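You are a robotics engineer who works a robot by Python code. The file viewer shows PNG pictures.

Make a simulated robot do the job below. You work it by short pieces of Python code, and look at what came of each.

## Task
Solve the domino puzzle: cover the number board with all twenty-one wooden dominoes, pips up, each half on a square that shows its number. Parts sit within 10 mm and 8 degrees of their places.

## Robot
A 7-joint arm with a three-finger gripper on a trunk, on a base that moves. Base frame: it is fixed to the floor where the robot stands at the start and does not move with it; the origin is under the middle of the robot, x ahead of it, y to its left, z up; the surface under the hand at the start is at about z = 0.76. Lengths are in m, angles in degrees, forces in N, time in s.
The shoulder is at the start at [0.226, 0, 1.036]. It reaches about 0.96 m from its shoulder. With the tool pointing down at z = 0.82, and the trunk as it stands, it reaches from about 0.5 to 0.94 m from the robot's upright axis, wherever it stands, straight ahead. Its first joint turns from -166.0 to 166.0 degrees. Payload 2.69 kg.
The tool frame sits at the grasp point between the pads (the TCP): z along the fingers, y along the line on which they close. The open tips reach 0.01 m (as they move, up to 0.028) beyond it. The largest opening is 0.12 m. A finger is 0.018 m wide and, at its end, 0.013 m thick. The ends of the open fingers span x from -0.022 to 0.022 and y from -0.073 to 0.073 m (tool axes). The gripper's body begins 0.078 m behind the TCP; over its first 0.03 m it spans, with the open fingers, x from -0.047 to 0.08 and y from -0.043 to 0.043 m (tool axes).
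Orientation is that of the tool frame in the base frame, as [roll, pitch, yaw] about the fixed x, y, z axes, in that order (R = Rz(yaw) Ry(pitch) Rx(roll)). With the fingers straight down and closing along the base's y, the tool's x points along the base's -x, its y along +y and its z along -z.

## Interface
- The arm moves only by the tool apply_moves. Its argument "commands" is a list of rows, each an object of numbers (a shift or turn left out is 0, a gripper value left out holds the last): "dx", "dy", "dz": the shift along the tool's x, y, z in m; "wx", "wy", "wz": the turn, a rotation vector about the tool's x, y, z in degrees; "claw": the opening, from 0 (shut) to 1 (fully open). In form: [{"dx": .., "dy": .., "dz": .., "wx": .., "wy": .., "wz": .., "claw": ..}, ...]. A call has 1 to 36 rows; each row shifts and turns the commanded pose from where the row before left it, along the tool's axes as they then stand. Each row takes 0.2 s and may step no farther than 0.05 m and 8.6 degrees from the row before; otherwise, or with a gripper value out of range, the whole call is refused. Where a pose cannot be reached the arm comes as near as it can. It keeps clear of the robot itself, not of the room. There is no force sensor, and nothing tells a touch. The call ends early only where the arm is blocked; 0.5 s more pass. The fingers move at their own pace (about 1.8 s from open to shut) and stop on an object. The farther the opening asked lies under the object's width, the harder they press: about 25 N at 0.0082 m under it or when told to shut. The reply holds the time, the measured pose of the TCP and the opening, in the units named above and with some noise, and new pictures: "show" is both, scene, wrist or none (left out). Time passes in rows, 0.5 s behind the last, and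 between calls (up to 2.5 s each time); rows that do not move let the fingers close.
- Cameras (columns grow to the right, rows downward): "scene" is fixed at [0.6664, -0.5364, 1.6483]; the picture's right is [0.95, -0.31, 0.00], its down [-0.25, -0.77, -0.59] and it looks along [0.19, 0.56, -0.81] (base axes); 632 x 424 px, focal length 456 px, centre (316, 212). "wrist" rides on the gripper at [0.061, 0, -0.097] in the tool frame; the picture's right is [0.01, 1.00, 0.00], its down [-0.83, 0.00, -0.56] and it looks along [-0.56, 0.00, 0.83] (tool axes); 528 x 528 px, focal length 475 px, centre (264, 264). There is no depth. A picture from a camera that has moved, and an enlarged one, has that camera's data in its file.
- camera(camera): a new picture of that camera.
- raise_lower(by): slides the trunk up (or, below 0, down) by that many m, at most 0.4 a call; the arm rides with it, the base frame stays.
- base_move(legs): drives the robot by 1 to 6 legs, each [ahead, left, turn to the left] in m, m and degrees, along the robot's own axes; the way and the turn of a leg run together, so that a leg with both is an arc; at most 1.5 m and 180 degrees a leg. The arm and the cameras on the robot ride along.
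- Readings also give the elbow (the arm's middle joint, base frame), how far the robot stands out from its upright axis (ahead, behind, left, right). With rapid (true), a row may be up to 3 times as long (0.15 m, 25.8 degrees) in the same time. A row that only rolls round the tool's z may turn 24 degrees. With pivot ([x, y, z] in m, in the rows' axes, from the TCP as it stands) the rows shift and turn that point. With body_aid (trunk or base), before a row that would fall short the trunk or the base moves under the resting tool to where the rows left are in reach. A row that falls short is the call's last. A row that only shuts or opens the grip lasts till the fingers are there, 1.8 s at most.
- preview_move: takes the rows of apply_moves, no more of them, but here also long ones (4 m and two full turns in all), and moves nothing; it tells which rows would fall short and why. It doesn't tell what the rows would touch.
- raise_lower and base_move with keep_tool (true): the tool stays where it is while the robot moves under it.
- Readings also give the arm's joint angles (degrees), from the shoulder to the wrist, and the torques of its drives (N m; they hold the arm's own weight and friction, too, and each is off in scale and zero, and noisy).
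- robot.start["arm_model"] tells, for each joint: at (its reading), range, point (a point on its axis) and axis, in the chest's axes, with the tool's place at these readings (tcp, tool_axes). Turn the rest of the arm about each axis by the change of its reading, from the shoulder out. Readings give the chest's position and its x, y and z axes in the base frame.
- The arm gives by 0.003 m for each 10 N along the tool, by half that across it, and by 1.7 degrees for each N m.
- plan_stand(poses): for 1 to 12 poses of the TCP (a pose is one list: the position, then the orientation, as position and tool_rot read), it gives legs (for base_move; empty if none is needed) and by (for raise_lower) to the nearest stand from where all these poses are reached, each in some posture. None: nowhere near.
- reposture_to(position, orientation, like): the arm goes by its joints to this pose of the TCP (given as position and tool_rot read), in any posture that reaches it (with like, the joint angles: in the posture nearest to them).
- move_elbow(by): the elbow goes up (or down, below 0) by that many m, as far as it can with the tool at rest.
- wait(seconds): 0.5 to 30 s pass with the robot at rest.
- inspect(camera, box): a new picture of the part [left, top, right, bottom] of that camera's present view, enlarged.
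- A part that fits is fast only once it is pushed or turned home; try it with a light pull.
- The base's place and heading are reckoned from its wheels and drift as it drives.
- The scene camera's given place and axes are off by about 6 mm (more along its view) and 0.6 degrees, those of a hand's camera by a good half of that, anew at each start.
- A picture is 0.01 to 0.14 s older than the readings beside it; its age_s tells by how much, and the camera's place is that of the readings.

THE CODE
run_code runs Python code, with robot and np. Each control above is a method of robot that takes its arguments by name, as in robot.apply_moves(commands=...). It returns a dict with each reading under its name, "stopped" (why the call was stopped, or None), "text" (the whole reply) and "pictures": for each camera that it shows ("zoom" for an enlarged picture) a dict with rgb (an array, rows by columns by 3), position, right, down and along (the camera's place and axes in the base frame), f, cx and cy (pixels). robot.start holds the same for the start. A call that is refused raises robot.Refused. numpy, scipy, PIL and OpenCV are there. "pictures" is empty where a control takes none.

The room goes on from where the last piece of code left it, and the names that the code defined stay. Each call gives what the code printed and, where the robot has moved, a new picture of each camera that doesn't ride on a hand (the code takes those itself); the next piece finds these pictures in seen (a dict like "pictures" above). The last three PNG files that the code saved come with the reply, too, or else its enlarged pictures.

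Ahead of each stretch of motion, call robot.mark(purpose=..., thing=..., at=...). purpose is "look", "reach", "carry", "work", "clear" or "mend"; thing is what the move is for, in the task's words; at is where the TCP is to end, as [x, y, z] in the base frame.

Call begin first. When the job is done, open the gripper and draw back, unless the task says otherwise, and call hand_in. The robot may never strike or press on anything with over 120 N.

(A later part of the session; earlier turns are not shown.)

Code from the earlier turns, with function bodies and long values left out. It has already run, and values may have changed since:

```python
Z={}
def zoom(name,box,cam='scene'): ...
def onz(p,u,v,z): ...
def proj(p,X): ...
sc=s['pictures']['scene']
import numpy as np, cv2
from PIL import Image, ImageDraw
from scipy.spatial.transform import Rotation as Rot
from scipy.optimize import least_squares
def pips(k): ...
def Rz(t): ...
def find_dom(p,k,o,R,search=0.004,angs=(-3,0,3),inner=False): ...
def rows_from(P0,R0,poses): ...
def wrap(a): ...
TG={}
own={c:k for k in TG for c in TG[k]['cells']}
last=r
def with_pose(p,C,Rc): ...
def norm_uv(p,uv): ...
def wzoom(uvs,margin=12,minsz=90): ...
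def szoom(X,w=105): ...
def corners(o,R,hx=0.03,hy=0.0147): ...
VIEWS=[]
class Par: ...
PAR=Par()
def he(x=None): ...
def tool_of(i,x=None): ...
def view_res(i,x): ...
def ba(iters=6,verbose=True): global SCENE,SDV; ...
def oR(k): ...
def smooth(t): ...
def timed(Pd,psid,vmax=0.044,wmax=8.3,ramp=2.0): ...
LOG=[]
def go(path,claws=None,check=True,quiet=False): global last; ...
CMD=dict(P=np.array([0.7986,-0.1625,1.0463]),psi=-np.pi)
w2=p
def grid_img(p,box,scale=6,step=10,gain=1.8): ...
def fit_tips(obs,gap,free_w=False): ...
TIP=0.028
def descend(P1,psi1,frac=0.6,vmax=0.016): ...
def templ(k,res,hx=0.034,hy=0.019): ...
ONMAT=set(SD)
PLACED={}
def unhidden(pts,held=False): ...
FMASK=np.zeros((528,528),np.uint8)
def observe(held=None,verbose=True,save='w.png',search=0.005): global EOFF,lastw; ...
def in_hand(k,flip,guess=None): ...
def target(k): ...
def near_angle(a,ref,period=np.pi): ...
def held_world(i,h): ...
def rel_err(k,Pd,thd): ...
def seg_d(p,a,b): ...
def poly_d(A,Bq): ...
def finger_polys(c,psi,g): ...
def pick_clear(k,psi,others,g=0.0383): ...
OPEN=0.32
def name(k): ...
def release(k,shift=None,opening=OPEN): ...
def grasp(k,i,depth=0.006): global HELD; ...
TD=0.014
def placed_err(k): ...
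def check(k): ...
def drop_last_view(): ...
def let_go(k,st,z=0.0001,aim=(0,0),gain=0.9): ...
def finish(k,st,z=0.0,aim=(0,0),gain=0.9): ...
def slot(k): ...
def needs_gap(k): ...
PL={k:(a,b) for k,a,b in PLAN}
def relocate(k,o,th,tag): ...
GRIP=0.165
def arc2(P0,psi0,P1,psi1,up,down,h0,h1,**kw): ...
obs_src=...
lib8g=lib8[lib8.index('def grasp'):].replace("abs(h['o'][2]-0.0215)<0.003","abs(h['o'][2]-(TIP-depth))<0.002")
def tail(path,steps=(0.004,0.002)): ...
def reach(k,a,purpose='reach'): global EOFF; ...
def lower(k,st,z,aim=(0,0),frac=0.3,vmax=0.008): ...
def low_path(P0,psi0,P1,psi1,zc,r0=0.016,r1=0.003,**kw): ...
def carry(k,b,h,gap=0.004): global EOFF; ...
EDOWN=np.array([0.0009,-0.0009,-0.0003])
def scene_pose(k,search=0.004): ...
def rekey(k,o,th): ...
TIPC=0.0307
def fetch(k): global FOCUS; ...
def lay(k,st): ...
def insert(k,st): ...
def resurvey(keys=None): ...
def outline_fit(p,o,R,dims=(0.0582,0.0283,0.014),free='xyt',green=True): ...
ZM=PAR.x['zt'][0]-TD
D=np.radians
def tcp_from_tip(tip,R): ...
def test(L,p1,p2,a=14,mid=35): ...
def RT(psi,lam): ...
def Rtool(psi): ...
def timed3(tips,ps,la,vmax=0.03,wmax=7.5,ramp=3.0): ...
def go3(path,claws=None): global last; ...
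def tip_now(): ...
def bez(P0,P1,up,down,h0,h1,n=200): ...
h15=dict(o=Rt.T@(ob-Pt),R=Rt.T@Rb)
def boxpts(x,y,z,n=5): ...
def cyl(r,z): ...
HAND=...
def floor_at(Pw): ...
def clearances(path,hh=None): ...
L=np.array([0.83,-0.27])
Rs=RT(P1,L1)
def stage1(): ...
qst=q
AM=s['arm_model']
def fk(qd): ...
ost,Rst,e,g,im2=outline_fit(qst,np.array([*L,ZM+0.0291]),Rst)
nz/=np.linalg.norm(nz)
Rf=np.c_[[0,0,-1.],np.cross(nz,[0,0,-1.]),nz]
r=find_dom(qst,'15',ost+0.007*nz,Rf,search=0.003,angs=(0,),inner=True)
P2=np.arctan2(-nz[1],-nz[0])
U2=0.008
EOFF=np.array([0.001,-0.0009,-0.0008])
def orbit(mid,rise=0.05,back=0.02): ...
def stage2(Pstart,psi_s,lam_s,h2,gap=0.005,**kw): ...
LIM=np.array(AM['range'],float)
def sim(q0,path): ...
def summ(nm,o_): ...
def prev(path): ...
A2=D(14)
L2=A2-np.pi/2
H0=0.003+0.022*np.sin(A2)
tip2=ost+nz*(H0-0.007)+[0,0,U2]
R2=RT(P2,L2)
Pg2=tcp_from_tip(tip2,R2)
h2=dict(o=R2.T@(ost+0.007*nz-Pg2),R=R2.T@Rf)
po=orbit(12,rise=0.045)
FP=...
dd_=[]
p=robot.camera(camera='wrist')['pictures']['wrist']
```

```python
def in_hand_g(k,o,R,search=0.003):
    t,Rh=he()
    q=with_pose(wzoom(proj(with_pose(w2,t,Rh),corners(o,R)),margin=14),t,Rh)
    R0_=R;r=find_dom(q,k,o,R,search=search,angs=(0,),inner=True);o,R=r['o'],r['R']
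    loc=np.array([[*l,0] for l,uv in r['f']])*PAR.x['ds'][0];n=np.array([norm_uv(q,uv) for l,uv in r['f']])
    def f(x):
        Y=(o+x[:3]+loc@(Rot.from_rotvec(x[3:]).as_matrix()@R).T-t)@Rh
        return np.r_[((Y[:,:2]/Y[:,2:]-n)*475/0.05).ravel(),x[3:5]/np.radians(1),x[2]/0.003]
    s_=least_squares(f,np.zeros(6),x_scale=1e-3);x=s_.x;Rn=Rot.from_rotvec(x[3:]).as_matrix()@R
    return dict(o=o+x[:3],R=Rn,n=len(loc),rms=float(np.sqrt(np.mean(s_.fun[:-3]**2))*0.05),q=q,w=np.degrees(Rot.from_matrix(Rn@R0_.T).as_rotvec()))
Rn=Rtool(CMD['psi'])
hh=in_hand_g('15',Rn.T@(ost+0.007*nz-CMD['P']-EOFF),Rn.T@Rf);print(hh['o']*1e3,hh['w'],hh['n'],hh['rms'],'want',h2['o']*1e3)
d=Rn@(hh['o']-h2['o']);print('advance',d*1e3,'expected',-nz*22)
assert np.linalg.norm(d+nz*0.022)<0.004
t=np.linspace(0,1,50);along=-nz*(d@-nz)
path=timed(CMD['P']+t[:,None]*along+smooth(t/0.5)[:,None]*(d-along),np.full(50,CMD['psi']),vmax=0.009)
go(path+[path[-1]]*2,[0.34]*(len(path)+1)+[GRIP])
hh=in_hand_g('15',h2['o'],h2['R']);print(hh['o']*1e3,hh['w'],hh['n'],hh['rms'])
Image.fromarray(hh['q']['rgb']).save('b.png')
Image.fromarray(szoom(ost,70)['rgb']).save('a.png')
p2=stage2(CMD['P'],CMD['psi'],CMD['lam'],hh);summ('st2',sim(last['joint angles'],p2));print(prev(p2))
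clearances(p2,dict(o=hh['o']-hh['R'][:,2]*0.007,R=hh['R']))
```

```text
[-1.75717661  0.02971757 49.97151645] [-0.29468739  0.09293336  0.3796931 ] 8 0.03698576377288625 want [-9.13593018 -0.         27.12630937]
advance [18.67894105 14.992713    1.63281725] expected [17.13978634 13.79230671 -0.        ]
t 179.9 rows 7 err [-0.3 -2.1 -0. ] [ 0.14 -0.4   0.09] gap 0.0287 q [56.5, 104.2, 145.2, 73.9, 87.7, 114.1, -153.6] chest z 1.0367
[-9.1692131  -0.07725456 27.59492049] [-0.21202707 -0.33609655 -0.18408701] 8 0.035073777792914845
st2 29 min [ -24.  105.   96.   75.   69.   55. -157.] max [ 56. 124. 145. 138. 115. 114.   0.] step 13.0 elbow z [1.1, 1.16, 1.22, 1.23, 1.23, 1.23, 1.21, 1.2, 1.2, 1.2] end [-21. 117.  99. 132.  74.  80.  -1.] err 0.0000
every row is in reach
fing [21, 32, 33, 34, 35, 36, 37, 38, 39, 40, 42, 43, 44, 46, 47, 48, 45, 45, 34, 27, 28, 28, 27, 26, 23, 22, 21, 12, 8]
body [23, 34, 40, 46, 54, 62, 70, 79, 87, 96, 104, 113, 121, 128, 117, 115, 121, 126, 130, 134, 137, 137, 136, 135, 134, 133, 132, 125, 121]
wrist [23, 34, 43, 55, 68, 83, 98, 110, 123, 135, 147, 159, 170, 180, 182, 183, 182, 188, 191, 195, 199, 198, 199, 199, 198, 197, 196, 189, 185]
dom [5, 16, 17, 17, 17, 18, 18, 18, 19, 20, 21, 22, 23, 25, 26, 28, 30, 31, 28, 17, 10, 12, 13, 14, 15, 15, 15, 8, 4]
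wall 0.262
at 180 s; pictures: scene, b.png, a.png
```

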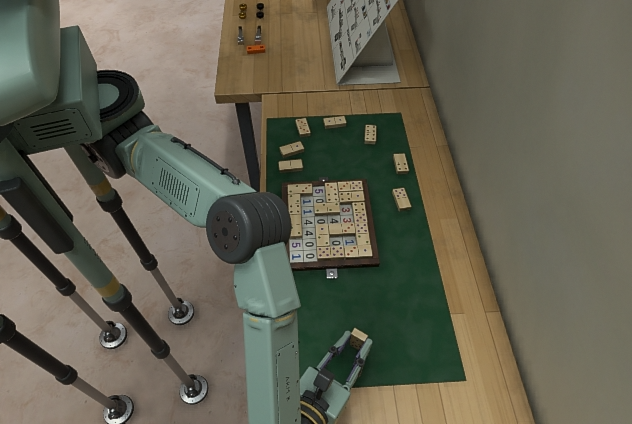

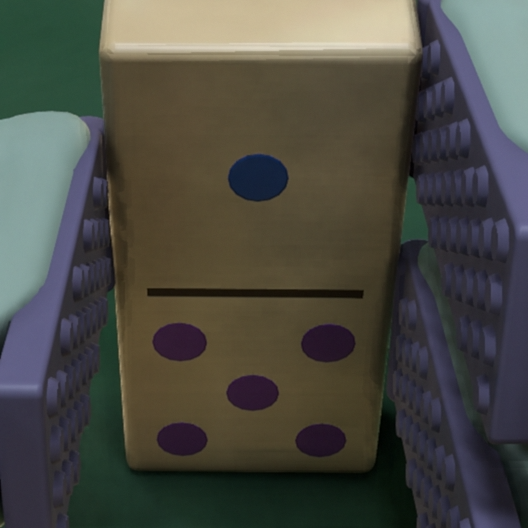

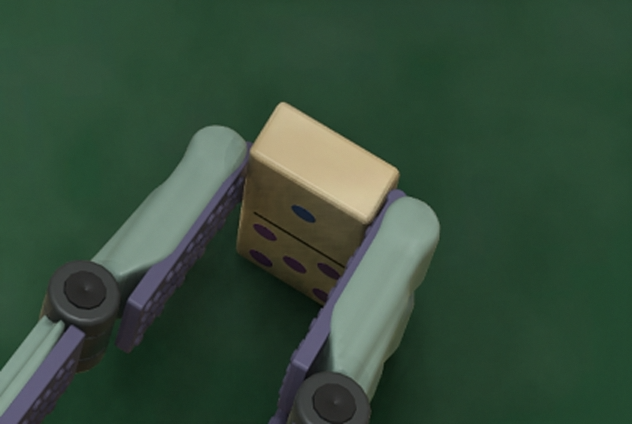

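```python
HH=hh
obs_src2=obs_src.replace("hid=proj(pw,np.vstack([corners(CMD['P']+EOFF+[0,0,z],Rz(CMD['psi']),0.0297,0.0148) for z in(-0.0215,-0.0365)]))",
 "Rn=Rtool(CMD['psi']);hid=proj(pw,np.vstack([corners(CMD['P']+EOFF+Rn@(HH['o']-z*HH['R'][:,2]),Rn@HH['R'],0.0297,0.0148) for z in(0,0.0143)]))")
assert obs_src2!=obs_src;exec(obs_src2)
def check(k):
    global HH
    HH=h=in_hand_g(k,HH['o'],HH['R']);i=observe(held=k)
    Pd,thd,Rd=held_world(i,h);e,dth=rel_err(k,Pd,thd)
    h['w']=np.degrees(np.r_[Rd[:2,2],0])
    print('  %s off its place'%k,(e*1e3).round(2),round(np.degrees(dth),2),'| in hand',(h['o']*1e3).round(2),'tilt',h['w'][:2].round(2))
    return dict(i=i,h=h,e=e,dth=dth,Pd=Pd)
lam_end=min(np.linspace(D(10),D(18),161),key=lambda l:np.linalg.norm((RT(0,l)@hh['R'])[:2,2]));print(np.degrees(lam_end))
def stage2(h2,gap=0.006):
    T,th=target('15');psi=near_angle(th,D(-104.9));lam=lam_end;psi_s,lam_s=CMD['psi'],CMD['lam']
    Rb=RT(psi,lam);H=T+[0,0,TD+gap]-Rb@h2['o']-EDOWN
    Pd,e=bez(tip_now(),H+Rb@[0,0,TIPC],0.014,0.008,0.012,0.010);e=np.clip(e/0.92,0,1)
    robot.mark(purpose='carry',thing='domino 1-5',at=[float(v) for v in H-[0,0,TD+gap]])
    return timed3(Pd,psi_s+(psi-psi_s)*e,lam_s+(lam-lam_s)*smooth(e*1.15)*0.5+(lam-lam_s)*e*0.5,vmax=0.022,wmax=7.0)
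p2=stage2(hh);go3(p2,GRIP)
assert last['finger_gap']>0.026
EOFF=EDOWN.copy();FOCUS='p15'
st=check('15');aim=slot('15')
Pt,Rt=tool_of(st['i']);print('low finger corner above the domino underside',((Pt+Rt@[0.022,0,TIPC])[2]-(st['Pd'][2]-TD))*1e3)
```

```text
13.65
t 186.2 rows 30 err [ 0.7 -0.7 -0.1] [0.2  0.15 0.21] gap 0.0287 q [-22.4, 106.3, 93.3, 131.8, 78.9, 90.5, -2.8] elbow [0.8362, 0.2467, 1.1348]
view 62 [('p55', 9), ('p02', 2), ('p35', 6), ('p03', 2), ('p23', 7), ('p14', 5), ('p24', 8)] EOFF [ 0.6  -1.18  0.54] [0.13 0.08 0.08] rms px 0.04
  15 off its place [-0.27 -0.32 20.95] 0.27 | in hand [-9.19 -0.1  27.49] tilt [ 0.1  -0.11]
  room {(0, -1): 1.35, (0, 1): None, (1, -1): 1.4, (1, 1): 2.12} aim [0.   0.36]
low finger corner above the domino underside 3.471230910458978
at 186 s; pictures: scene, w.png
```

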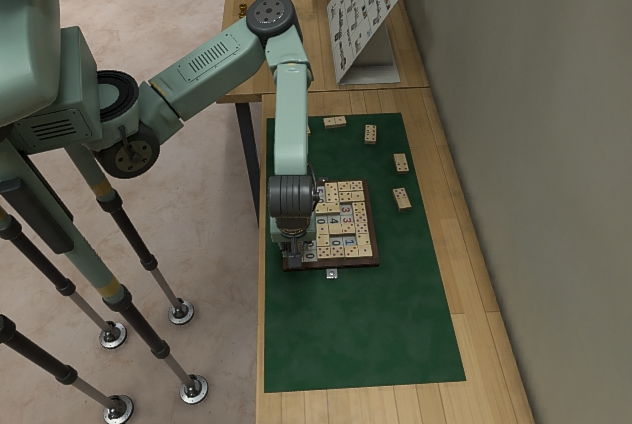

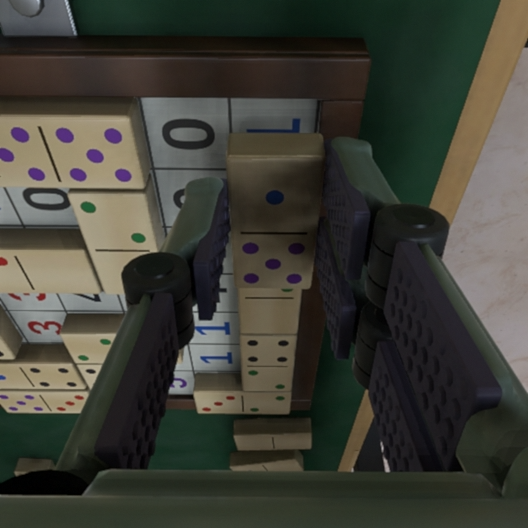

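```python
z0=st['h']['o'][2]
st=lower('15',st,0.0042,aim)
assert np.abs(st['e'][:2]-aim).max()<0.0013 and abs(st['h']['o'][2]-z0)<0.0006
finish('15',st,z=0.0022,aim=aim)
k='44';a,b=PL[k];FOCUS=k
o,R=oR(k);psi=near_angle(PAR.x[k][2],D(a));EOFF=EMEAN=np.array([0.0009,-0.0009,-0.0007])
robot.mark(purpose='reach',thing=name(k),at=[float(v) for v in o+[0,0,TIP-0.0034]])
Pd,e=bez(tip_now(),o+[0,0,TIP-TIPC+0.016]-EOFF,0.022,0.012,0.035,0.035)
path=timed3(Pd,CMD['psi']+(psi-CMD['psi'])*e,CMD['lam']*(1-e),vmax=0.042,ramp=2.5)
path+=[(path[-1][0]-[0,0,dz],psi,0.0) for dz in(0.004,0.006)]
go3(path,OPEN);CMD['lam']=0.0
i=observe();resurvey()
```

```text
view 63 [('p55', 8), ('p02', 3), ('p23', 7), ('p24', 8)] EOFF [ 0.39 -1.03 -0.47] [0.07 0.09 0.23] rms px 0.05
  15 off its place [-0.24  0.4   3.19] 0.29 | in hand [-9.18 -0.1  27.45] tilt [ 0.15 -0.05]
t 189.0 rows 1 err [ 0.9 -0.3 -1.2] [0.07 0.08 0.22] gap 0.0381 q [-21.8, 105.1, 95.9, 132.1, 81.5, 89.2, -3.5] chest z 1.0363
  LAID 15 (array([-0.34,  0.29, -0.04]), 0.12) T 13.96 True rms 0.06
t 192.5 rows 16 err [ 0.7 -0.3 -0.6] [0.13 0.05 0.02] gap 0.0381 q [-52.8, 94.4, 93.3, 83.8, 85.3, 87.3, 83.3] elbow [0.7469, 0.4121, 1.0617]
view 65 [('44', 10)] EOFF [ 0.9  -0.41 -0.55] [ 0.07  0.04 -0.01] rms px 0.05
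  survey []
at 193 s; pictures: scene, w.png
```

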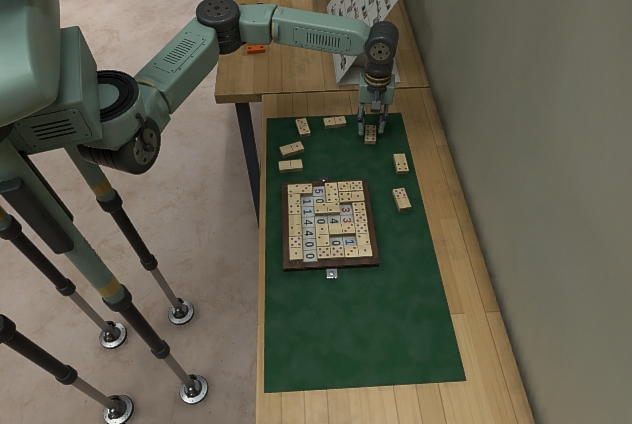

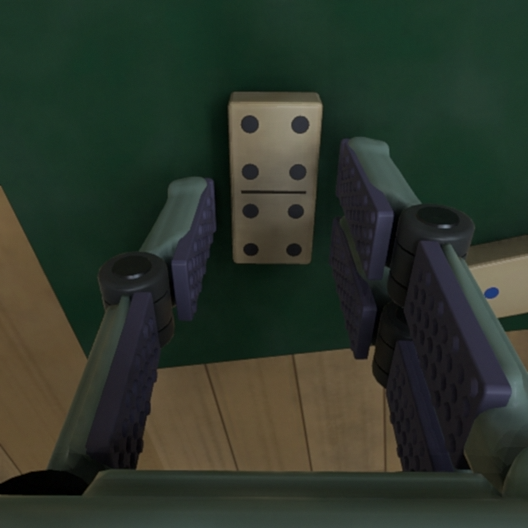

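```python
def in_hand(k,flip,guess=None):
    global HH
    HH=in_hand_g(k,np.array([0,0,TIP-DEPTH]),np.diag([1.,-1,-1])@Rz(np.pi*flip));return HH
def fetch(k):
    global FOCUS,DEPTH
    print('==',k);a,b=PL[k];FOCUS=k;DEPTH=0.0034
    i=reach(k,a);resurvey();h=grasp(k,i,depth=DEPTH);FOCUS='p'+k
    return carry(k,b,h)
DEPTH=0.0034
h=grasp('44',i,depth=DEPTH);FOCUS='p44'
st=carry('44',-104.9,h);st=insert('44',st)
finish('44',st,z=st['zr'],aim=st['aim'],gain=0.7)
print('TCP above the tops %.1f'%((tool_of(len(VIEWS)-1)[0][2]-PAR.x['zp'][0])*1e3))
```

```text
pick correction [  0.   -0.5 -13.5] 0.01 clear (np.float64(36.3), '11')
t 194.1 rows 5 err [ 0.2  0.  -0.5] [0.   0.   0.01] gap 0.0286 q [-52.8, 93.5, 94.2, 84.0, 86.1, 86.3, 83.0] chest z 1.0363
in hand [-0.4  -0.12 24.81] [ 0.33 -0.   -0.01] 10 0.05
t 198.4 rows 20 err [ 0.8 -1.  -0.8] [-0.32 -0.02 -0.03] gap 0.0286 q [-46.0, 99.9, 89.0, 134.1, 82.2, 83.5, 17.2] chest z 1.0359
view 66 [('p35', 4), ('p12', 4), ('p03', 3), ('p23', 6), ('p14', 5), ('p15', 5)] EOFF [ 0.92 -0.41 -0.26] [-0.28 -0.07 -0.03] rms px 0.04
  44 off its place [-0.04  0.41 17.95] -0.03 | in hand [-0.44 -0.13 24.91] tilt [-0.42  0.28]
  room {(0, -1): 1.52, (0, 1): 1.85, (1, -1): None, (1, 1): None} aim [0.17 0.  ]
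view 67 [('p35', 4), ('p12', 5), ('p03', 2), ('p23', 7), ('p14', 4), ('p15', 5)] EOFF [ 1.55 -0.42  0.14] [-0.29 -0.1  -0.06] rms px 0.04
  44 off its place [0.8  0.16 8.94] -0.05 | in hand [-0.43 -0.13 24.86] tilt [-0.45  0.32]
  release height 7.0
t 201.0 rows 1 err [ 1.5 -0.5  0.8] [-0.32 -0.02 -0.05] gap 0.0378 q [-45.7, 99.2, 90.8, 134.2, 84.0, 82.7, 17.0] chest z 1.0359
  LAID 44 (array([-0.12, -0.53, -0.04]), 2.19) T 13.96 True rms 0.05
TCP above the tops 31.3
at 201 s; pictures: scene, w.png
```

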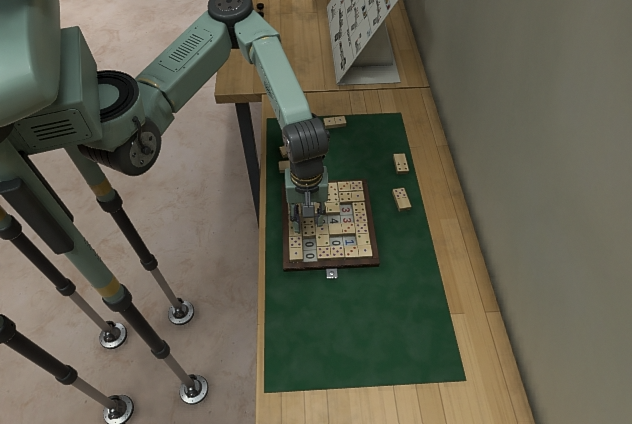

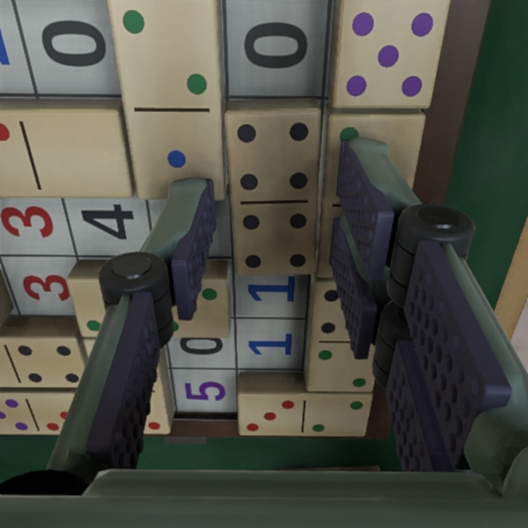

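```python
def finish(k,st,z=0.0,aim=(0,0),gain=0.9):
    _,RB=oR('B');d=np.array([aim[0],aim[1],z])-st['e'];d[:2]*=gain
    w=RB@d;psi=CMD['psi']
    go([(CMD['P']+w*[1,1,0.4],psi),(CMD['P']+w,psi)],None,check=False,quiet=True)
    release(k)
    i=observe(verbose=False);rms=np.sqrt(np.mean(view_res(i,PAR.x)**2))*0.1
    print('  LAID',k,placed_err(k),'p'+k in VIEWS[i]['g'],'rms %.2f'%rms,'TCP above the tops %.1f'%((tool_of(i)[0][2]-PAR.x['zp'][0])*1e3))
    assert 'p'+k in VIEWS[i]['g'] and np.abs(placed_err(k)[0][:2]).max()<2.8 and rms<0.25
for k in ['05','33']:
    st=fetch(k);st=insert(k,st);finish(k,st,z=st['zr'],aim=st['aim'],gain=0.7)
```

```text
== 05
t 203.4 rows 11 err [ 1.8 -1.1  0.4] [-0.   -0.   -0.01] gap 0.0378 q [-31.5, 95.7, 94.2, 86.7, 84.1, 86.1, 42.9] chest z 1.0359
view 69 [('04', 6), ('05', 7)] EOFF [ 1.58 -0.54  0.99] [0.04 0.02 0.18] rms px 0.05
  survey []
pick correction [ -0.7  -0.4 -15.1] -0.19 clear (np.float64(42.6), 'B')
t 205.1 rows 5 err [ 0.4 -0.6 -1.1] [-0.   -0.    0.18] gap 0.0286 q [-31.6, 94.6, 95.3, 87.2, 85.2, 84.9, 42.5] chest z 1.0359
in hand [ 0.4  -0.15 22.56] [-0.21  0.25 -0.03] 7 0.03
Traceback (most recent call last):
  File "code56", line 11, in <module>
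    st=fetch(k);st=insert(k,st);finish(k,st,z=st['zr'],aim=st['aim'],gain=0.7)
  File "code55", line 8, in fetch
    i=reach(k,a);resurvey();h=grasp(k,i,depth=DEPTH);FOCUS='p'+k
                              ~~~~~^^^^^^^^^^^^^^^^^
AssertionError
at 205 s; pictures: scene, w.png
```

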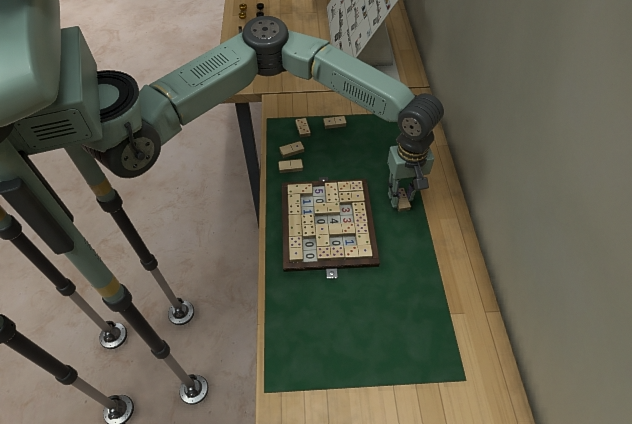

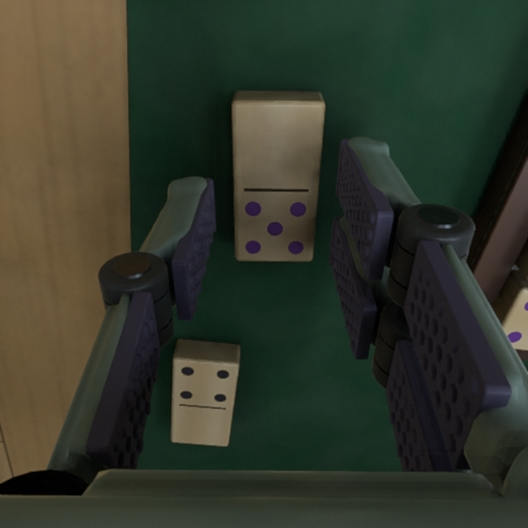

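```python
lib8g2=lib8g.replace("d=o-(Pt+Rt@[0,0,TIP-depth])","d=o-(Pt+Rt@[0,0,TIP-depth]);d[2]+=0.6*(EOFF[2]+0.0008)").replace("<0.002\n","<0.0028\n")
exec(lib8g2)
k='05';FOCUS='p05'
st=carry(k,PL[k][1],HH);st=insert(k,st);finish(k,st,z=st['zr'],aim=st['aim'],gain=0.7)
k='33'
st=fetch(k);st=insert(k,st);finish(k,st,z=st['zr'],aim=st['aim'],gain=0.7)
```

```text
t 208.2 rows 14 err [ 0.6 -0.1 -0.9] [0.05 0.19 0.07] gap 0.0286 q [-57.1, 97.8, 89.9, 128.3, 83.6, 85.3, 34.0] chest z 1.0381
view 70 [('p22', 3), ('p34', 3), ('p35', 8), ('p14', 6), ('p24', 6)] EOFF [ 0.43 -0.39  0.14] [0.03 0.18 0.05] rms px 0.05
  05 off its place [-0.65  0.5  18.19] 0.06 | in hand [ 0.26 -0.16 22.83] tilt [ 0.35 -0.05]
  room {(0, -1): 1.98, (0, 1): 1.78, (1, -1): 1.62, (1, 1): 1.4} aim [-0.1  -0.11]
view 71 [('p22', 3), ('p34', 3), ('p35', 7), ('p14', 6), ('p24', 5)] EOFF [ 1.23  0.02 -0.37] [-0.    0.21  0.1 ] rms px 0.08
  05 off its place [ 0.56  0.45 10.13] 0.08 | in hand [ 0.3  -0.16 22.75] tilt [0.42 0.04]
  release height 9.1
t 210.6 rows 1 err [ 0.8 -0.9 -1.6] [-0.04  0.22  0.1 ] gap 0.0381 q [-56.9, 97.3, 91.2, 128.2, 84.8, 84.6, 33.9] chest z 1.0382
  LAID 05 (array([-0.57, -0.12, -0.04]), -1.36) True rms 0.07 TCP above the tops 31.3
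== 33
t 213.1 rows 11 err [ 0.2 -0.5  0.3] [ 0.09 -0.11 -0.19] gap 0.0381 q [-82.4, 94.1, 91.4, 114.0, 86.9, 87.1, 63.4] chest z 1.0382
view 73 [('33', 8)] EOFF [ 0.72 -0.4  -0.02] [ 0.05 -0.03 -0.14] rms px 0.04
  survey []
pick correction [  0.1  -0.6 -13.6] 0.06 clear (np.float64(27.5), '11')
t 214.7 rows 5 err [ 1.1 -1.1 -1.7] [-0.01 -0.1  -0.15] gap 0.0287 q [-82.3, 93.2, 92.9, 114.1, 88.3, 86.1, 63.1] chest z 1.0382
in hand [-0.53 -0.14 24.14] [ 0.11  0.13 -0.01] 8 0.04
t 218.8 rows 19 err [ 1.1 -0.9 -0.7] [-0.34 -0.12  0.16] gap 0.0287 q [-42.8, 97.5, 90.3, 117.6, 83.5, 85.9, 30.3] chest z 1.0364
view 74 [('p45', 5), ('p25', 3), ('p35', 8), ('p03', 3), ('p14', 3)] EOFF [ 1.1  -0.47  0.13] [-0.39 -0.12  0.1 ] rms px 0.08
  33 off its place [ 0.18  0.43 18.22] 0.13 | in hand [-0.64 -0.14 24.35] tilt [-0.21  0.34]
  room {(0, -1): 1.01, (0, 1): 1.76, (1, -1): 1.65, (1, 1): 0.87} aim [ 0.38 -0.39]
view 75 [('p45', 4), ('p25', 3), ('p35', 8), ('p03', 4), ('p14', 3)] EOFF [ 0.64 -0.3  -0.38] [-0.33 -0.06  0.16] rms px 0.06
  33 off its place [-0.16 -0.36  8.62] 0.13 | in hand [-0.62 -0.14 24.29] tilt [-0.12  0.33]
  release height 7.5
t 221.0 rows 1 err [ 1.1 -0.6 -0.9] [ 0.14 -0.25  0.13] gap 0.038 q [-42.3, 97.1, 91.6, 117.6, 84.7, 85.4, 29.9] chest z 1.0364
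  LAID 33 (array([-0.35, -0.13, -0.04]), -1.12) True rms 0.50 TCP above the tops 31.9
Traceback (most recent call last):
  File "code57", line 7, in <module>
    st=fetch(k);st=insert(k,st);finish(k,st,z=st['zr'],aim=st['aim'],gain=0.7)
                                ~~~~~~^^^^^^^^^^^^^^^^^^^^^^^^^^^^^^^^^^^^^^^^
  File "code56", line 9, in finish
    assert 'p'+k in VIEWS[i]['g'] and np.abs(placed_err(k)[0][:2]).max()<2.8 and rms<0.25
           ^^^^^^^^^^^^^^^^^^^^^^^^^^^^^^^^^^^^^^^^^^^^^^^^^^^^^^^^^^^^^^^^^^^^^^^^^^^^^^
AssertionError
at 221 s; pictures: scene, w.png
```

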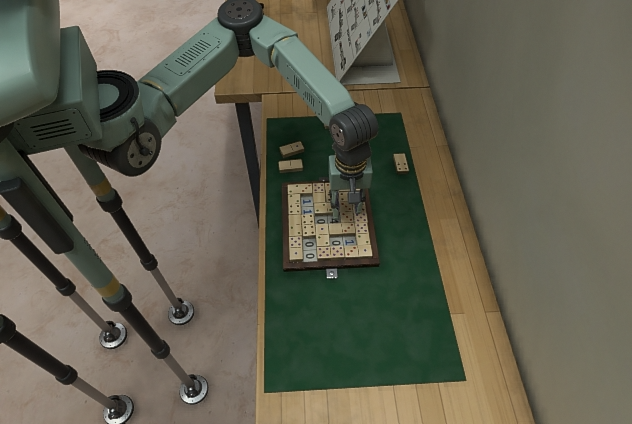

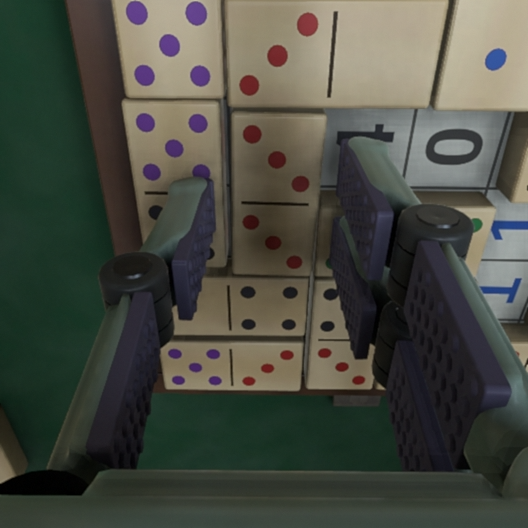

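```python
keep=PAR.x['p33'].copy();drop_last_view();PAR.prior['p33']=(keep,np.array([0.002,0.002,0.03]));ba(3,False)
def resurvey(keys=None,tol=0.0003):
    _,RB=oR('B');out=[]
    for k in keys or PLACED:
        r=scene_pose('p'+k,search=0.003)
        if r is None or r['score']<0.8 or len(r['f'])<len(pips(k))+2: out.append(k+':hidden');continue
        d=RB.T@(r['o']-oR('p'+k)[0]);dt=wrap(r['th']-PAR.x['p'+k][2])
        if np.linalg.norm(d)>tol or abs(dt)>np.radians(0.5):
            rekey('p'+k,r['o'],r['th']);PAR.prior['p'+k]=(PAR.x['p'+k].copy(),np.array([0.0002,0.0002,0.003]));out.append('%s moved %s %.1f'%(k,(d[:2]*1e3).round(2),np.degrees(dt)))
    print('  survey',out)
def finish(k,st,z=0.0,aim=(0,0),gain=0.9):
    _,RB=oR('B');d=np.array([aim[0],aim[1],z])-st['e'];d[:2]*=gain
    w=RB@d;psi=CMD['psi']
    go([(CMD['P']+w*[1,1,0.4],psi),(CMD['P']+w,psi)],None,check=False,quiet=True)
    release(k)
    i=observe(verbose=False);rms=np.sqrt(np.mean(view_res(i,PAR.x)**2))*0.1
    print('  LAID',k,placed_err(k),'p'+k in VIEWS[i]['g'],'rms %.2f'%rms,'TCP above the tops %.1f'%((tool_of(i)[0][2]-PAR.x['zp'][0])*1e3))
    ok='p'+k in VIEWS[i]['g'] and np.abs(placed_err(k)[0][:2]).max()<2.8 and rms<0.25
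    if rms>0.15:
        keep=PAR.x['p'+k].copy();drop_last_view();PAR.prior['p'+k]=(keep,np.array([0.002,0.002,0.03]));ba(3,False)
    assert ok
k='04'
st=fetch(k);st=insert(k,st);finish(k,st,z=st['zr'],aim=st['aim'],gain=0.7)
```

```text
== 04
t 223.5 rows 11 err [ 1.7 -0.2 -1.5] [ 0.    0.   -0.18] gap 0.038 q [-37.5, 94.2, 93.5, 77.2, 85.1, 87.6, 64.9] chest z 1.0364
view 76 [('04', 6)] EOFF [ 1.54 -0.03  0.18] [ 0.02  0.01 -0.2 ] rms px 0.06
  survey ['45 moved [0.69 0.07] -0.1']
pick correction [ -0.7  -0.9 -13.7] 0.22 clear (np.float64(68.7), 'B')
t 225.5 rows 5 err [ 0.6 -1.7 -1.2] [0.05 0.19 0.2 ] gap 0.0289 q [-37.6, 93.2, 94.3, 77.6, 85.9, 86.5, 64.0] chest z 1.0364
in hand [-0.11 -0.14 24.73] [0.11 0.02 0.03] 5 0.04
t 229.4 rows 18 err [ 0.4  0.7 -1.6] [ 0.17 -0.15  0.06] gap 0.0198 q [-44.6, 101.9, 91.7, 126.1, 81.4, 81.7, -65.8] chest z 1.0376
Traceback (most recent call last):
  File "code58", line 24, in <module>
    st=fetch(k);st=insert(k,st);finish(k,st,z=st['zr'],aim=st['aim'],gain=0.7)
  File "code55", line 9, in fetch
    return carry(k,b,h)
  File "code37", line 19, in carry
    assert last['finger_gap']>0.026,'lost'
           ^^^^^^^^^^^^^^^^^^^^^^^^
AssertionError: lost
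at 229 s; pictures: scene, w.png
```

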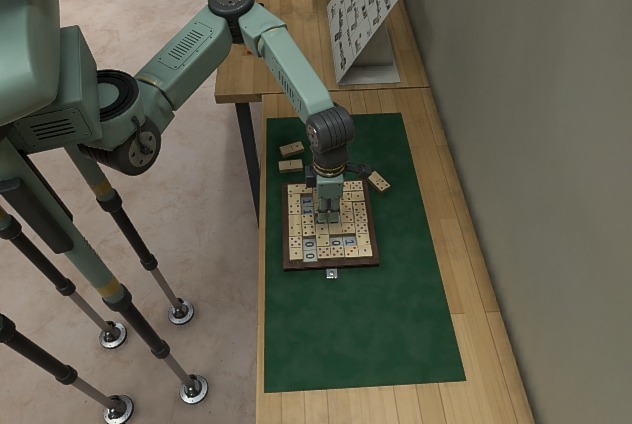

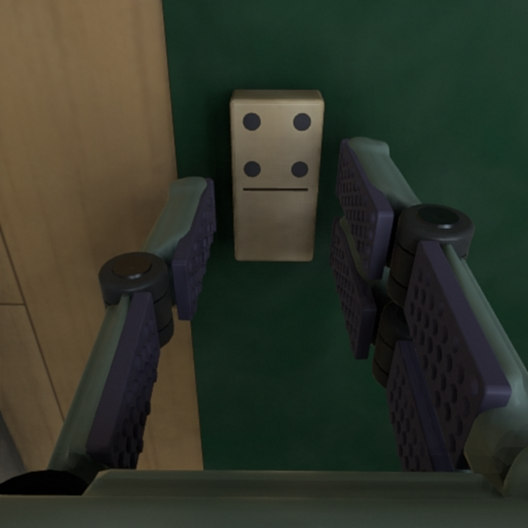

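```python
ssc=with_pose(sc,*SCENE)
X=onz(ssc,379,180.5,PAR.x['zt'][0]);q04=szoom(X,80)
Image.fromarray(q04['rgb']).save('a.png')
r04=find_dom(q04,'04',X,Rz(D(-65)),search=0.008,angs=range(-30,31,3),inner=True)
print(r04['o'],np.degrees(r04['th']),r04['rms'],r04['scale'],r04['score'],len(r04['f']))
o0=oR('04')[0];T,th=target('04');u=(T-o0)[:2];Ln=np.linalg.norm(u);u/=Ln
d=(r04['o']-o0)[:2];print('along %.3f of %.3f, across %.3f'%(d@u,Ln,u[0]*d[1]-u[1]*d[0]),'turn fraction %.2f'%((r04['th']-PAR.x['04'][2])/(D(-14.9)-PAR.x['04'][2])))
oB,RB=oR('B');print('board coords of corners',((corners(r04['o'],r04['R'])-oB)@RB)[:,:2].round(3))
resurvey()
print(last['text'])
for l in LOG[-3:]: print(l[0],l[1].round(4),round(np.degrees(l[2]),1))
```

```text
[1.0278248  0.09764019 0.77395198] -73.46935290118606 2.2335486656335414e-05 0.9992459849503726 0.7256858944892883 6
along 0.088 of 0.262, across 0.000 turn fraction 0.34
board coords of corners [[0.105 0.131]
 [0.136 0.08 ]
 [0.161 0.095]
 [0.13  0.146]]
  survey ['22:hidden', '34:hidden', '35:hidden', '12:hidden', '03:hidden', '23:hidden', '14:hidden', '05:hidden']
time_s: 229.4
position: [0.8697, 0.0245, 0.8274]
tool_rot: [-179.8, -0.1, -15.0]
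finger_gap: 0.0198
joint angles: [-44.6, 101.9, 91.7, 126.1, 81.4, 81.7, -65.8]
joint torques: [-0.58, 8.88, -8.29, -0.51, 0.07, -0.15, 0.29]
elbow: [0.7782, 0.3708, 1.1087]
joints allow a turn about the tool's z of: [230.0, -110.0]
trunk travel left (down, up): [-0.613, 0.0]
robot x, y, heading: [0.2754, 0.1529, -0.3]
stands out: [0.681, 0.306, 0.306, 0.306]
chest position: [0.4017, 0.1497, 1.0376]
chest axes: [[1.0, -0.0019, 0.0], [0.0019, 1.0, 0.0], [0.0, 0.0, 1.0]]
223.5 [1.1062 0.1368 0.8127] -104.3
225.5 [1.1056 0.1359 0.799 ] -104.1
229.4 [0.8693 0.0238 0.829 ] -15.1
at 229 s; pictures: a.png
```

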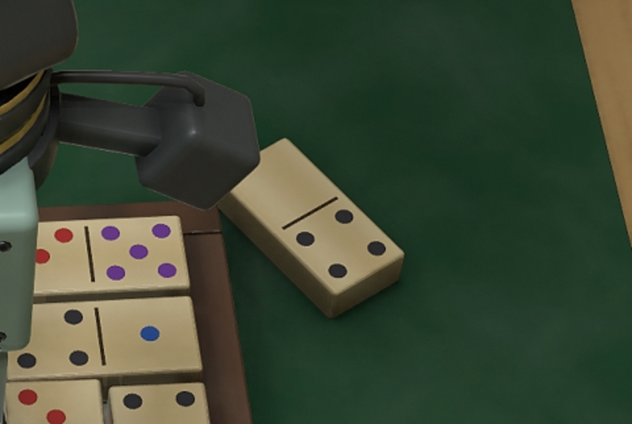

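```python
relocate('04',r04['o'],r04['th'],'o')
GRIP=0.0;OPEN_E=0.57;TIPE=0.0289
psiE=near_angle(r04['th']+np.pi/2,D(16))
print('clear',pick_clear('04',psiE,ONMAT,g=0.0684))
FM0=FMASK.copy()
FM1=np.zeros_like(FM0);FM1[:,:274-50]=FM0[:,50:274];FM1[:,274+50:]=FM0[:,274:-50]
for sft in (60,70,85): FM1[:,:274-sft]|=FM0[:,sft:274];FM1[:,274+sft:]|=FM0[:,274:-sft]
FM1[465:]=1;FMASK=FM1
o,R=oR('04');FOCUS='04';EOFF=np.array([0.001,-0.0007,-0.0006])
robot.mark(purpose='mend',thing='domino 0-4',at=[float(v) for v in o+[0,0,0.0224]])
go(tail(arc2(CMD['P'],CMD['psi'],o+[0,0,TIP+0.018]-EOFF,psiE,0.004,0.010,0.02,0.03)),OPEN_E)
i=observe();resurvey()
zoom('b',[100,110,450,460],'wrist')
```

```text
clear (np.float64(17.5), 'B')
t 231.8 rows 10 err [ 2.1 -0.4 -2.3] [-0.22  0.04 -0.13] gap 0.0681 q [-42.8, 99.9, 97.1, 97.2, 80.8, 81.8, -69.7] chest z 1.0376
view 77 [('04', 6), ('p34', 7), ('p45', 7), ('p35', 10), ('p14', 7), ('p33', 4)] EOFF [ 1.63 -0.4  -0.36] [-0.11  0.1  -0.06] rms px 0.03
  survey []
at 232 s; pictures: scene, w.png, b.png
```

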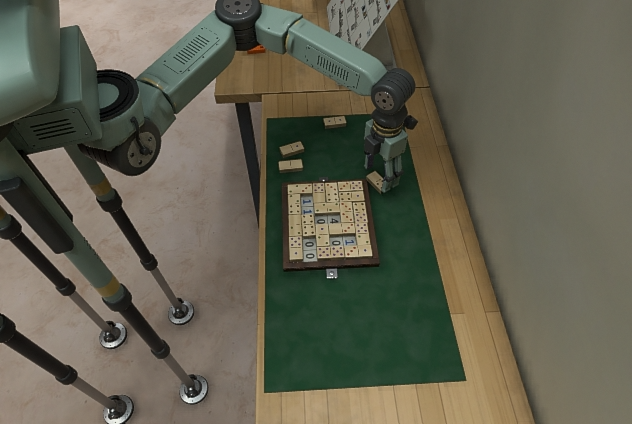

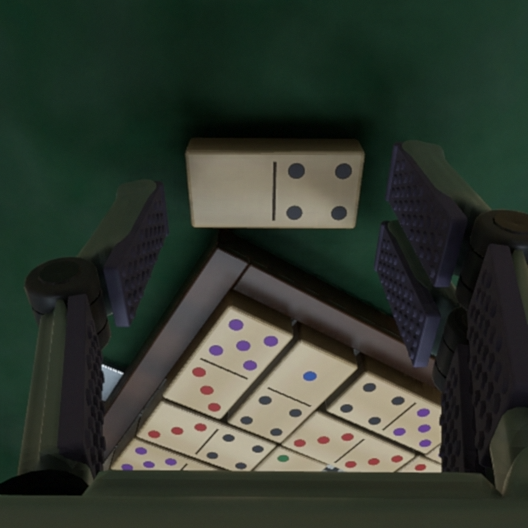

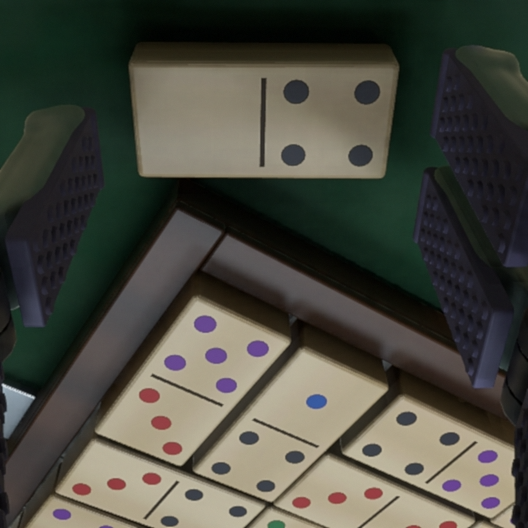

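```python
zb_=Z['b']
print(fit_tips([(zb_,(0,-1,1),(95,111)),(zb_,(0,-1,-1),(104,187)),(zb_,(0.013,1,1),(446,51)),(zb_,(0.013,1,-1),(432,137)),(zb_,(-0.013,1,1),(426,170)),(zb_,(-0.013,1,-1),(415,238))],0.0681))
o,R=oR('04');Pt,Rt=tool_of(i);psit=np.arctan2(Rt[1,0],Rt[0,0]);psid=near_angle(PAR.x['04'][2]+np.pi/2,psit)
z0=0.0224;d=o-(Pt+Rt@[0,0,z0]);d[2]+=0.6*(EOFF[2]+0.0008);print(d*1e3)
path=descend(CMD['P']+d,CMD['psi']+psid-psit,vmax=0.012)
go(path+[path[-1]]*2,[OPEN_E]*(len(path)+1)+[GRIP])
ONMAT.discard('04')
HH=in_hand_g('04',np.array([0,0,z0]),Rtool(CMD['psi']).T@R);print(HH['o']*1e3,HH['w'],HH['n'],HH['rms'])
assert 0.055<last['finger_gap']<0.061 and abs(HH['o'][2]-z0)<0.0025
zoom('b',[100,110,450,460],'wrist')
k='04';FOCUS='p04';T,th=target(k);psi=near_angle(th+np.pi/2,D(75));EOFF=EDOWN.copy()
assert abs(wrap(psi-np.pi/2-th))<0.01
c=T-Rtool(psi)@HH['o'];H=c+[0,0,TD+0.004]-EOFF
robot.mark(purpose='carry',thing=name(k),at=[float(v) for v in c])
go(tail(low_path(CMD['P'],CMD['psi'],H+[0,0,0.005],psi,H[2]+0.008,r0=0.008,vmax=0.022,ramp=3.0),(0.003,0.002)),GRIP)
assert last['finger_gap']>0.05,'lost'
st=check(k);aim=slot(k)
```

```text
(array([  68.42,   -3.59, -132.8 ]), array([ 0.4, -0.7,  0.5,  0.5, -0.1, -0.7, -0.2, -0.8, -0.1,  0.1, -0.6,  1.8]))
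[ -0.60295892  -0.23951449 -17.5826686 ]
t 234.0 rows 6 err [1.6 1.7 0.5] [-0.22  0.04 -0.2 ] gap 0.0589 q [-42.8, 98.7, 98.5, 97.5, 82.2, 80.4, -70.0] chest z 1.0376
[ 0.41489188 -0.12303905 22.37774567] [ 0.20604576  0.01613289 -0.05139462] 6 0.04786517756910524
t 237.3 rows 15 err [ 0.9 -0.8 -1.3] [0.32 0.02 0.06] gap 0.0589 q [-43.9, 108.8, 95.4, 125.9, 77.5, 75.1, -154.5] chest z 1.0351
view 78 [('p13', 2), ('p22', 6), ('p34', 2), ('p55', 12), ('p45', 2), ('p12', 4), ('p14', 2), ('p24', 2), ('p33', 2)] EOFF [ 1.4  -0.56  0.04] [0.19 0.09 0.07] rms px 0.04
  04 off its place [ 0.36  0.51 18.31] 0.07 | in hand [ 0.39 -0.11 22.43] tilt [ 0.15 -0.36]
  room {(0, -1): 0.74, (0, 1): 0.88, (1, -1): 1.47, (1, 1): 1.61} aim [0.07 0.07]
at 237 s; pictures: scene, b.png, w.png
```

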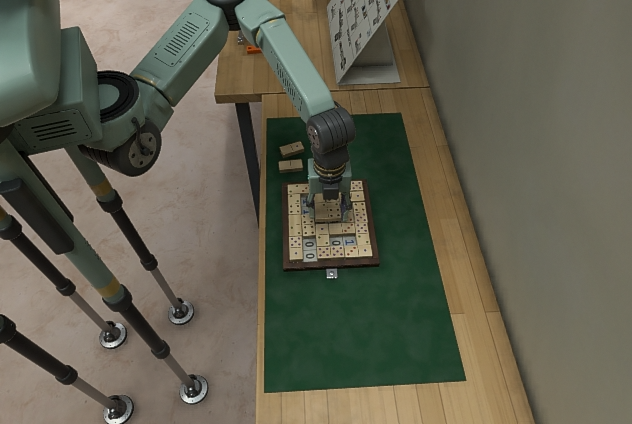

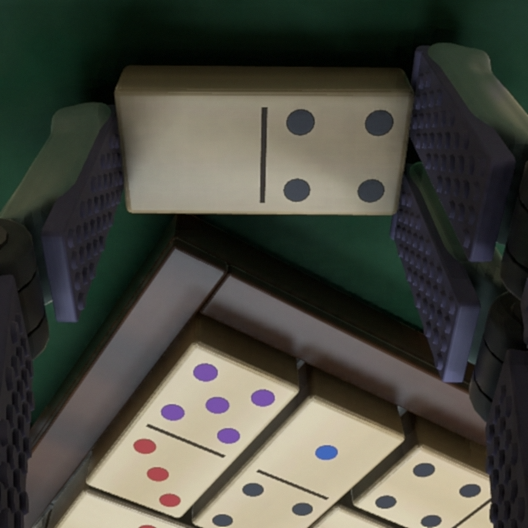

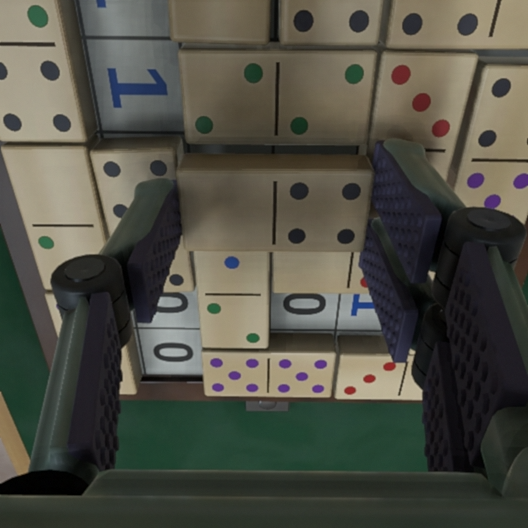

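```python
def slot(k):
    o,R=oR('B');pit=PAR.x['pitch'][0];c=TG[k]['c']*pit;hx,hy=(0.0292,0.0142) if TG[k]['H'] else (0.0142,0.0292)
    room={};t=np.linspace(0,1,60)[:,None]
    for ax,sg,dr,dc in((0,-1,0,-1),(0,1,0,1),(1,-1,1,0),(1,1,-1,0)):
        hh=(hx,hy)[ax];ho=(hx,hy)[1-ax];lim=[]
        for r_,c_ in TG[k]['cells']:
            n=(r_+dr,c_+dc)
            if n not in own: lim.append((3,3.5)[ax]*pit+0.0005-sg*c[ax]-hh)
            elif own[n]!=k and own[n] in PLACED:
                Q=(corners(*oR('p'+own[n]),0.0292,0.0142)-o)@R
                Q=np.vstack([a+t*(b-a) for a,b in zip(Q,np.roll(Q,-1,0))]);Q=Q[abs(Q[:,1-ax]-c[1-ax])<ho+0.001]
                lim.append((sg*(Q[:,ax]-c[ax])).min()-hh)
        room[ax,sg]=min(lim) if lim else None
    aim=[(room[ax,1]-room[ax,-1])/2 for ax in(0,1)]
    print('  room',{a:round(float(b)*1e3,2) for a,b in room.items()},'aim',np.round(np.array(aim)*1e3,2))
    return aim
def release(k,shift=None,opening=None):
    robot.mark(purpose='clear',thing=name(k),at=[float(v) for v in CMD['P']+[0,0,0.02]])
    go([(CMD['P'],CMD['psi'])],REL,check=False)
    T,th=target(k);PLACED[k]=True;PAR.add('p'+k,[T[0],T[1],th],[0.003,0.003,0.05])
print(fit_tips([(Z['b'],(0,-1,1),(117,104)),(Z['b'],(0.013,1,1),(414,46)),(Z['b'],(-0.013,1,-1),(391,237))],0.0589)[0])
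REL=0.55;_T=TIPC;TIPC=0.0291
try:
    st=insert('04',st);finish('04',st,z=st['zr'],aim=st['aim'],gain=0.7)
finally: TIPC=_T
```

```text
[  68.35   -2.87 -134.8 ]
  room {(0, -1): 1.72, (0, 1): 0.72, (1, -1): 1.32, (1, 1): 1.51} aim [-0.5  0.1]
view 79 [('p13', 3), ('p22', 5), ('p34', 2), ('p55', 12), ('p12', 5), ('p14', 2), ('p24', 3), ('p33', 2)] EOFF [ 1.48 -0.5  -0.51] [0.21 0.05 0.05] rms px 0.04
  04 off its place [-0.41  0.2   8.8 ] 0.0 | in hand [ 0.39 -0.1  22.45] tilt [ 0.09 -0.33]
  release height 7.9
t 239.7 rows 1 err [1.2 0.1 0.1] [0.32 0.02 0.1 ] gap 0.0658 q [-43.5, 108.2, 96.7, 126.1, 78.8, 74.4, -155.0] chest z 1.0351
  LAID 04 (array([-0.37, -0.47, -0.04]), 0.39) True rms 0.04 TCP above the tops 30.3
at 240 s; pictures: scene, w.png
```

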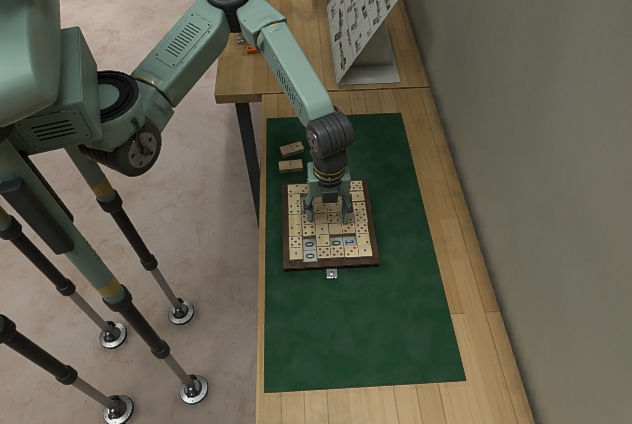

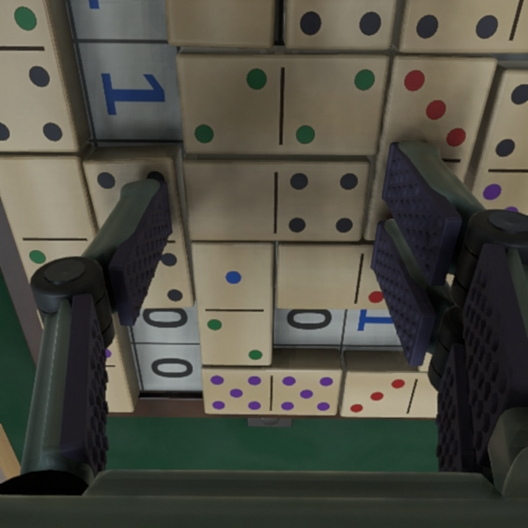

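```python
FMASK=FM0;REL=OPEN
def reach(k,a,purpose='reach'):
    global EOFF
    o,R=oR(k);psi=near_angle(PAR.x[k][2],np.radians(a));EOFF=EMEAN.copy()
    robot.mark(purpose=purpose,thing=name(k),at=[float(v) for v in o+[0,0,TIP-0.0034]])
    path=tail(arc2(CMD['P'],CMD['psi'],o+[0,0,TIP+0.018]-EOFF,psi,0.018,0.012,0.035,0.035))
    go(path,[None]*3+[OPEN]*(len(path)-3))
    return observe()
def carry(k,b,h,gap=0.004):
    global EOFF
    T,th=target(k);psi=near_angle(th,np.radians(b));EOFF=EDOWN.copy()
    hz=h['o'][2];c=T-Rtool(psi)@np.array([h['o'][0],h['o'][1],hz])
    robot.mark(purpose='carry',thing=name(k),at=[float(v) for v in c])
    H=c+[0,0,TD+gap]-EOFF
    go(tail(low_path(CMD['P'],CMD['psi'],H+[0,0,0.005],psi,H[2]+0.008,vmax=0.025,ramp=3.5),(0.003,0.002)),GRIP)
    assert last['finger_gap']>0.026,'lost'
    return check(k)
EDOWN=np.array([0.0011,-0.0006,-0.0002]);EMEAN=np.array([0.0011,-0.0005,-0.0003])
k='01'
st=fetch(k);st=insert(k,st);finish(k,st,z=st['zr'],aim=st['aim'],gain=0.7)
```

```text
== 01
t 242.9 rows 14 err [ 0.9 -0.8 -0.2] [ 0.2   0.01 -0.09] gap 0.0381 q [-83.6, 97.9, 91.6, 128.4, 84.9, 83.9, -48.4] chest z 1.0364
view 81 [('01', 3)] EOFF [ 0.75 -0.25 -0.26] [ 0.11  0.01 -0.08] rms px 0.02
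  survey []
pick correction [  0.4  -0.3 -15.1] 0.08 clear (np.float64(6.4), '00')
t 244.7 rows 5 err [ 0.8 -0.3 -1. ] [ 0.21 -0.09 -0.17] gap 0.0288 q [-83.2, 96.9, 93.7, 128.6, 87.0, 82.8, -48.9] chest z 1.0364
in hand [ 0.58 -0.15 24.16] [-0.03  0.32 -0.02] 3 0.0
t 249.0 rows 20 err [ 1.  -0.8  0.1] [-0.12 -0.07  0.16] gap 0.0288 q [-33.2, 100.0, 91.5, 118.9, 82.0, 83.8, -70.3] chest z 1.0349
view 82 [('p13', 4), ('p22', 4), ('p45', 4), ('p02', 2), ('p25', 6), ('p12', 2), ('p03', 2), ('p24', 4), ('p15', 8), ('p44', 2), ('p33', 6), ('p04', 3)] EOFF [ 1.31 -0.62 -0.48] [-0.08 -0.12  0.06] rms px 0.06
  01 off its place [ 0.04  0.   17.3 ] 0.1 | in hand [ 0.37 -0.14 24.58] tilt [-0.08  0.07]
  room {(0, -1): 1.38, (0, 1): 0.92, (1, -1): 1.74, (1, 1): 1.43} aim [-0.23 -0.15]
view 83 [('p13', 3), ('p22', 3), ('p45', 3), ('p02', 2), ('p25', 6), ('p12', 2), ('p03', 2), ('p24', 4), ('p15', 8), ('p44', 2), ('p33', 5), ('p04', 3)] EOFF [ 1.17 -0.63 -0.42] [-0.12 -0.14  0.11] rms px 0.05
  01 off its place [-0.43 -0.21  8.68] 0.09 | in hand [ 0.27 -0.13 24.78] tilt [0.18 0.16]
  release height 7.3
t 251.3 rows 1 err [ 1.5 -0.7  0.7] [-0.12 -0.07  0.21] gap 0.0382 q [-33.0, 99.4, 92.6, 119.1, 83.2, 83.0, -70.5] chest z 1.0349
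  LAID 01 (array([ 0.1 , -0.35, -0.04]), 0.92) True rms 0.16 TCP above the tops 32.0
at 251 s; pictures: scene, w.png
```

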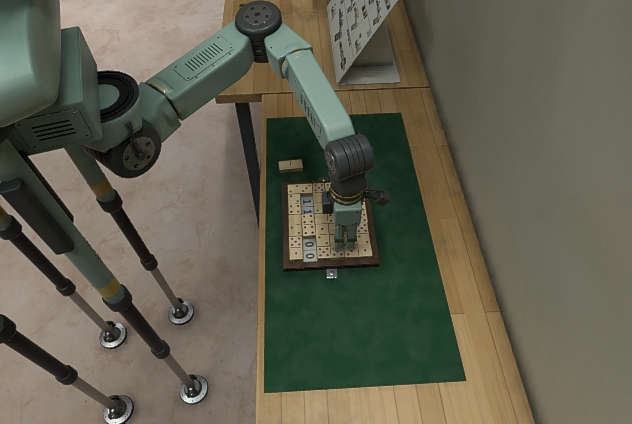

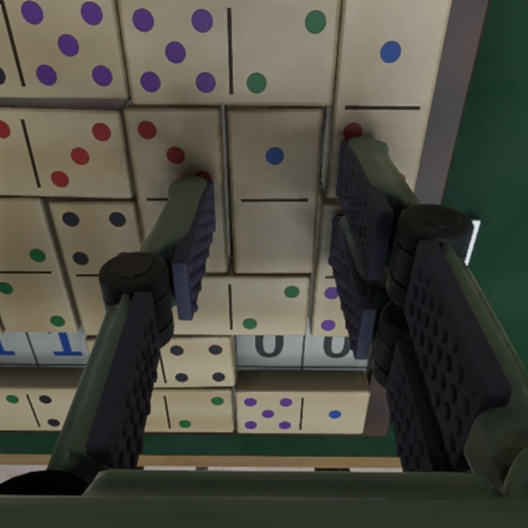

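```python
k='00'
st=fetch(k);aim=slot(k)
t_,Rh_=he();q=HH['q'];im=Image.fromarray(q['rgb']);d=ImageDraw.Draw(im)
d.polygon([tuple(u) for u in proj(q,corners(HH['o'],HH['R'],0.0291,0.01415))],outline='red');im.save('b.png')
```

```text
== 00
t 253.9 rows 12 err [ 1. -1.  1.] [0.21 0.06 0.15] gap 0.0382 q [-79.0, 96.3, 90.3, 134.4, 85.7, 85.5, -44.8] chest z 1.0376
view 84 [('00', 2)] EOFF [ 0.42 -0.09  0.36] [0.11 0.04 0.13] rms px 0.01
  survey ['03 moved [-0.11  0.35] 0.0']
pick correction [  0.7  -0.5 -15.3] -0.12 clear (np.float64(25.9), 'B')
t 255.6 rows 5 err [ 2.9 -1.8 -0.1] [0.22 0.06 0.27] gap 0.0289 q [-78.5, 95.3, 92.9, 134.4, 88.2, 84.4, -45.3] chest z 1.0376
in hand [-0.16 -0.13 23.75] [-0.01  0.   -0.02] 2 0.0
t 259.5 rows 18 err [ 1.7 -1.2 -1.1] [ 0.04 -0.22  0.07] gap 0.0289 q [-34.8, 95.5, 87.7, 131.9, 84.6, 88.1, 7.7] chest z 1.0343
view 85 [('p22', 2), ('p55', 11), ('p45', 2), ('p03', 4), ('p24', 7), ('p44', 8), ('p33', 4), ('p01', 3)] EOFF [ 1.15 -1.2   0.65] [-0.01 -0.27  0.07] rms px 0.04
  00 off its place [ 0.32 -0.36 18.51] 0.04 | in hand [-0.35 -0.14 24.11] tilt [-0.27  0.01]
  room {(0, -1): 1.84, (0, 1): 1.3, (1, -1): 1.28, (1, 1): 0.52} aim [-0.27 -0.38]
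at 260 s; pictures: scene, w.png, b.png
```

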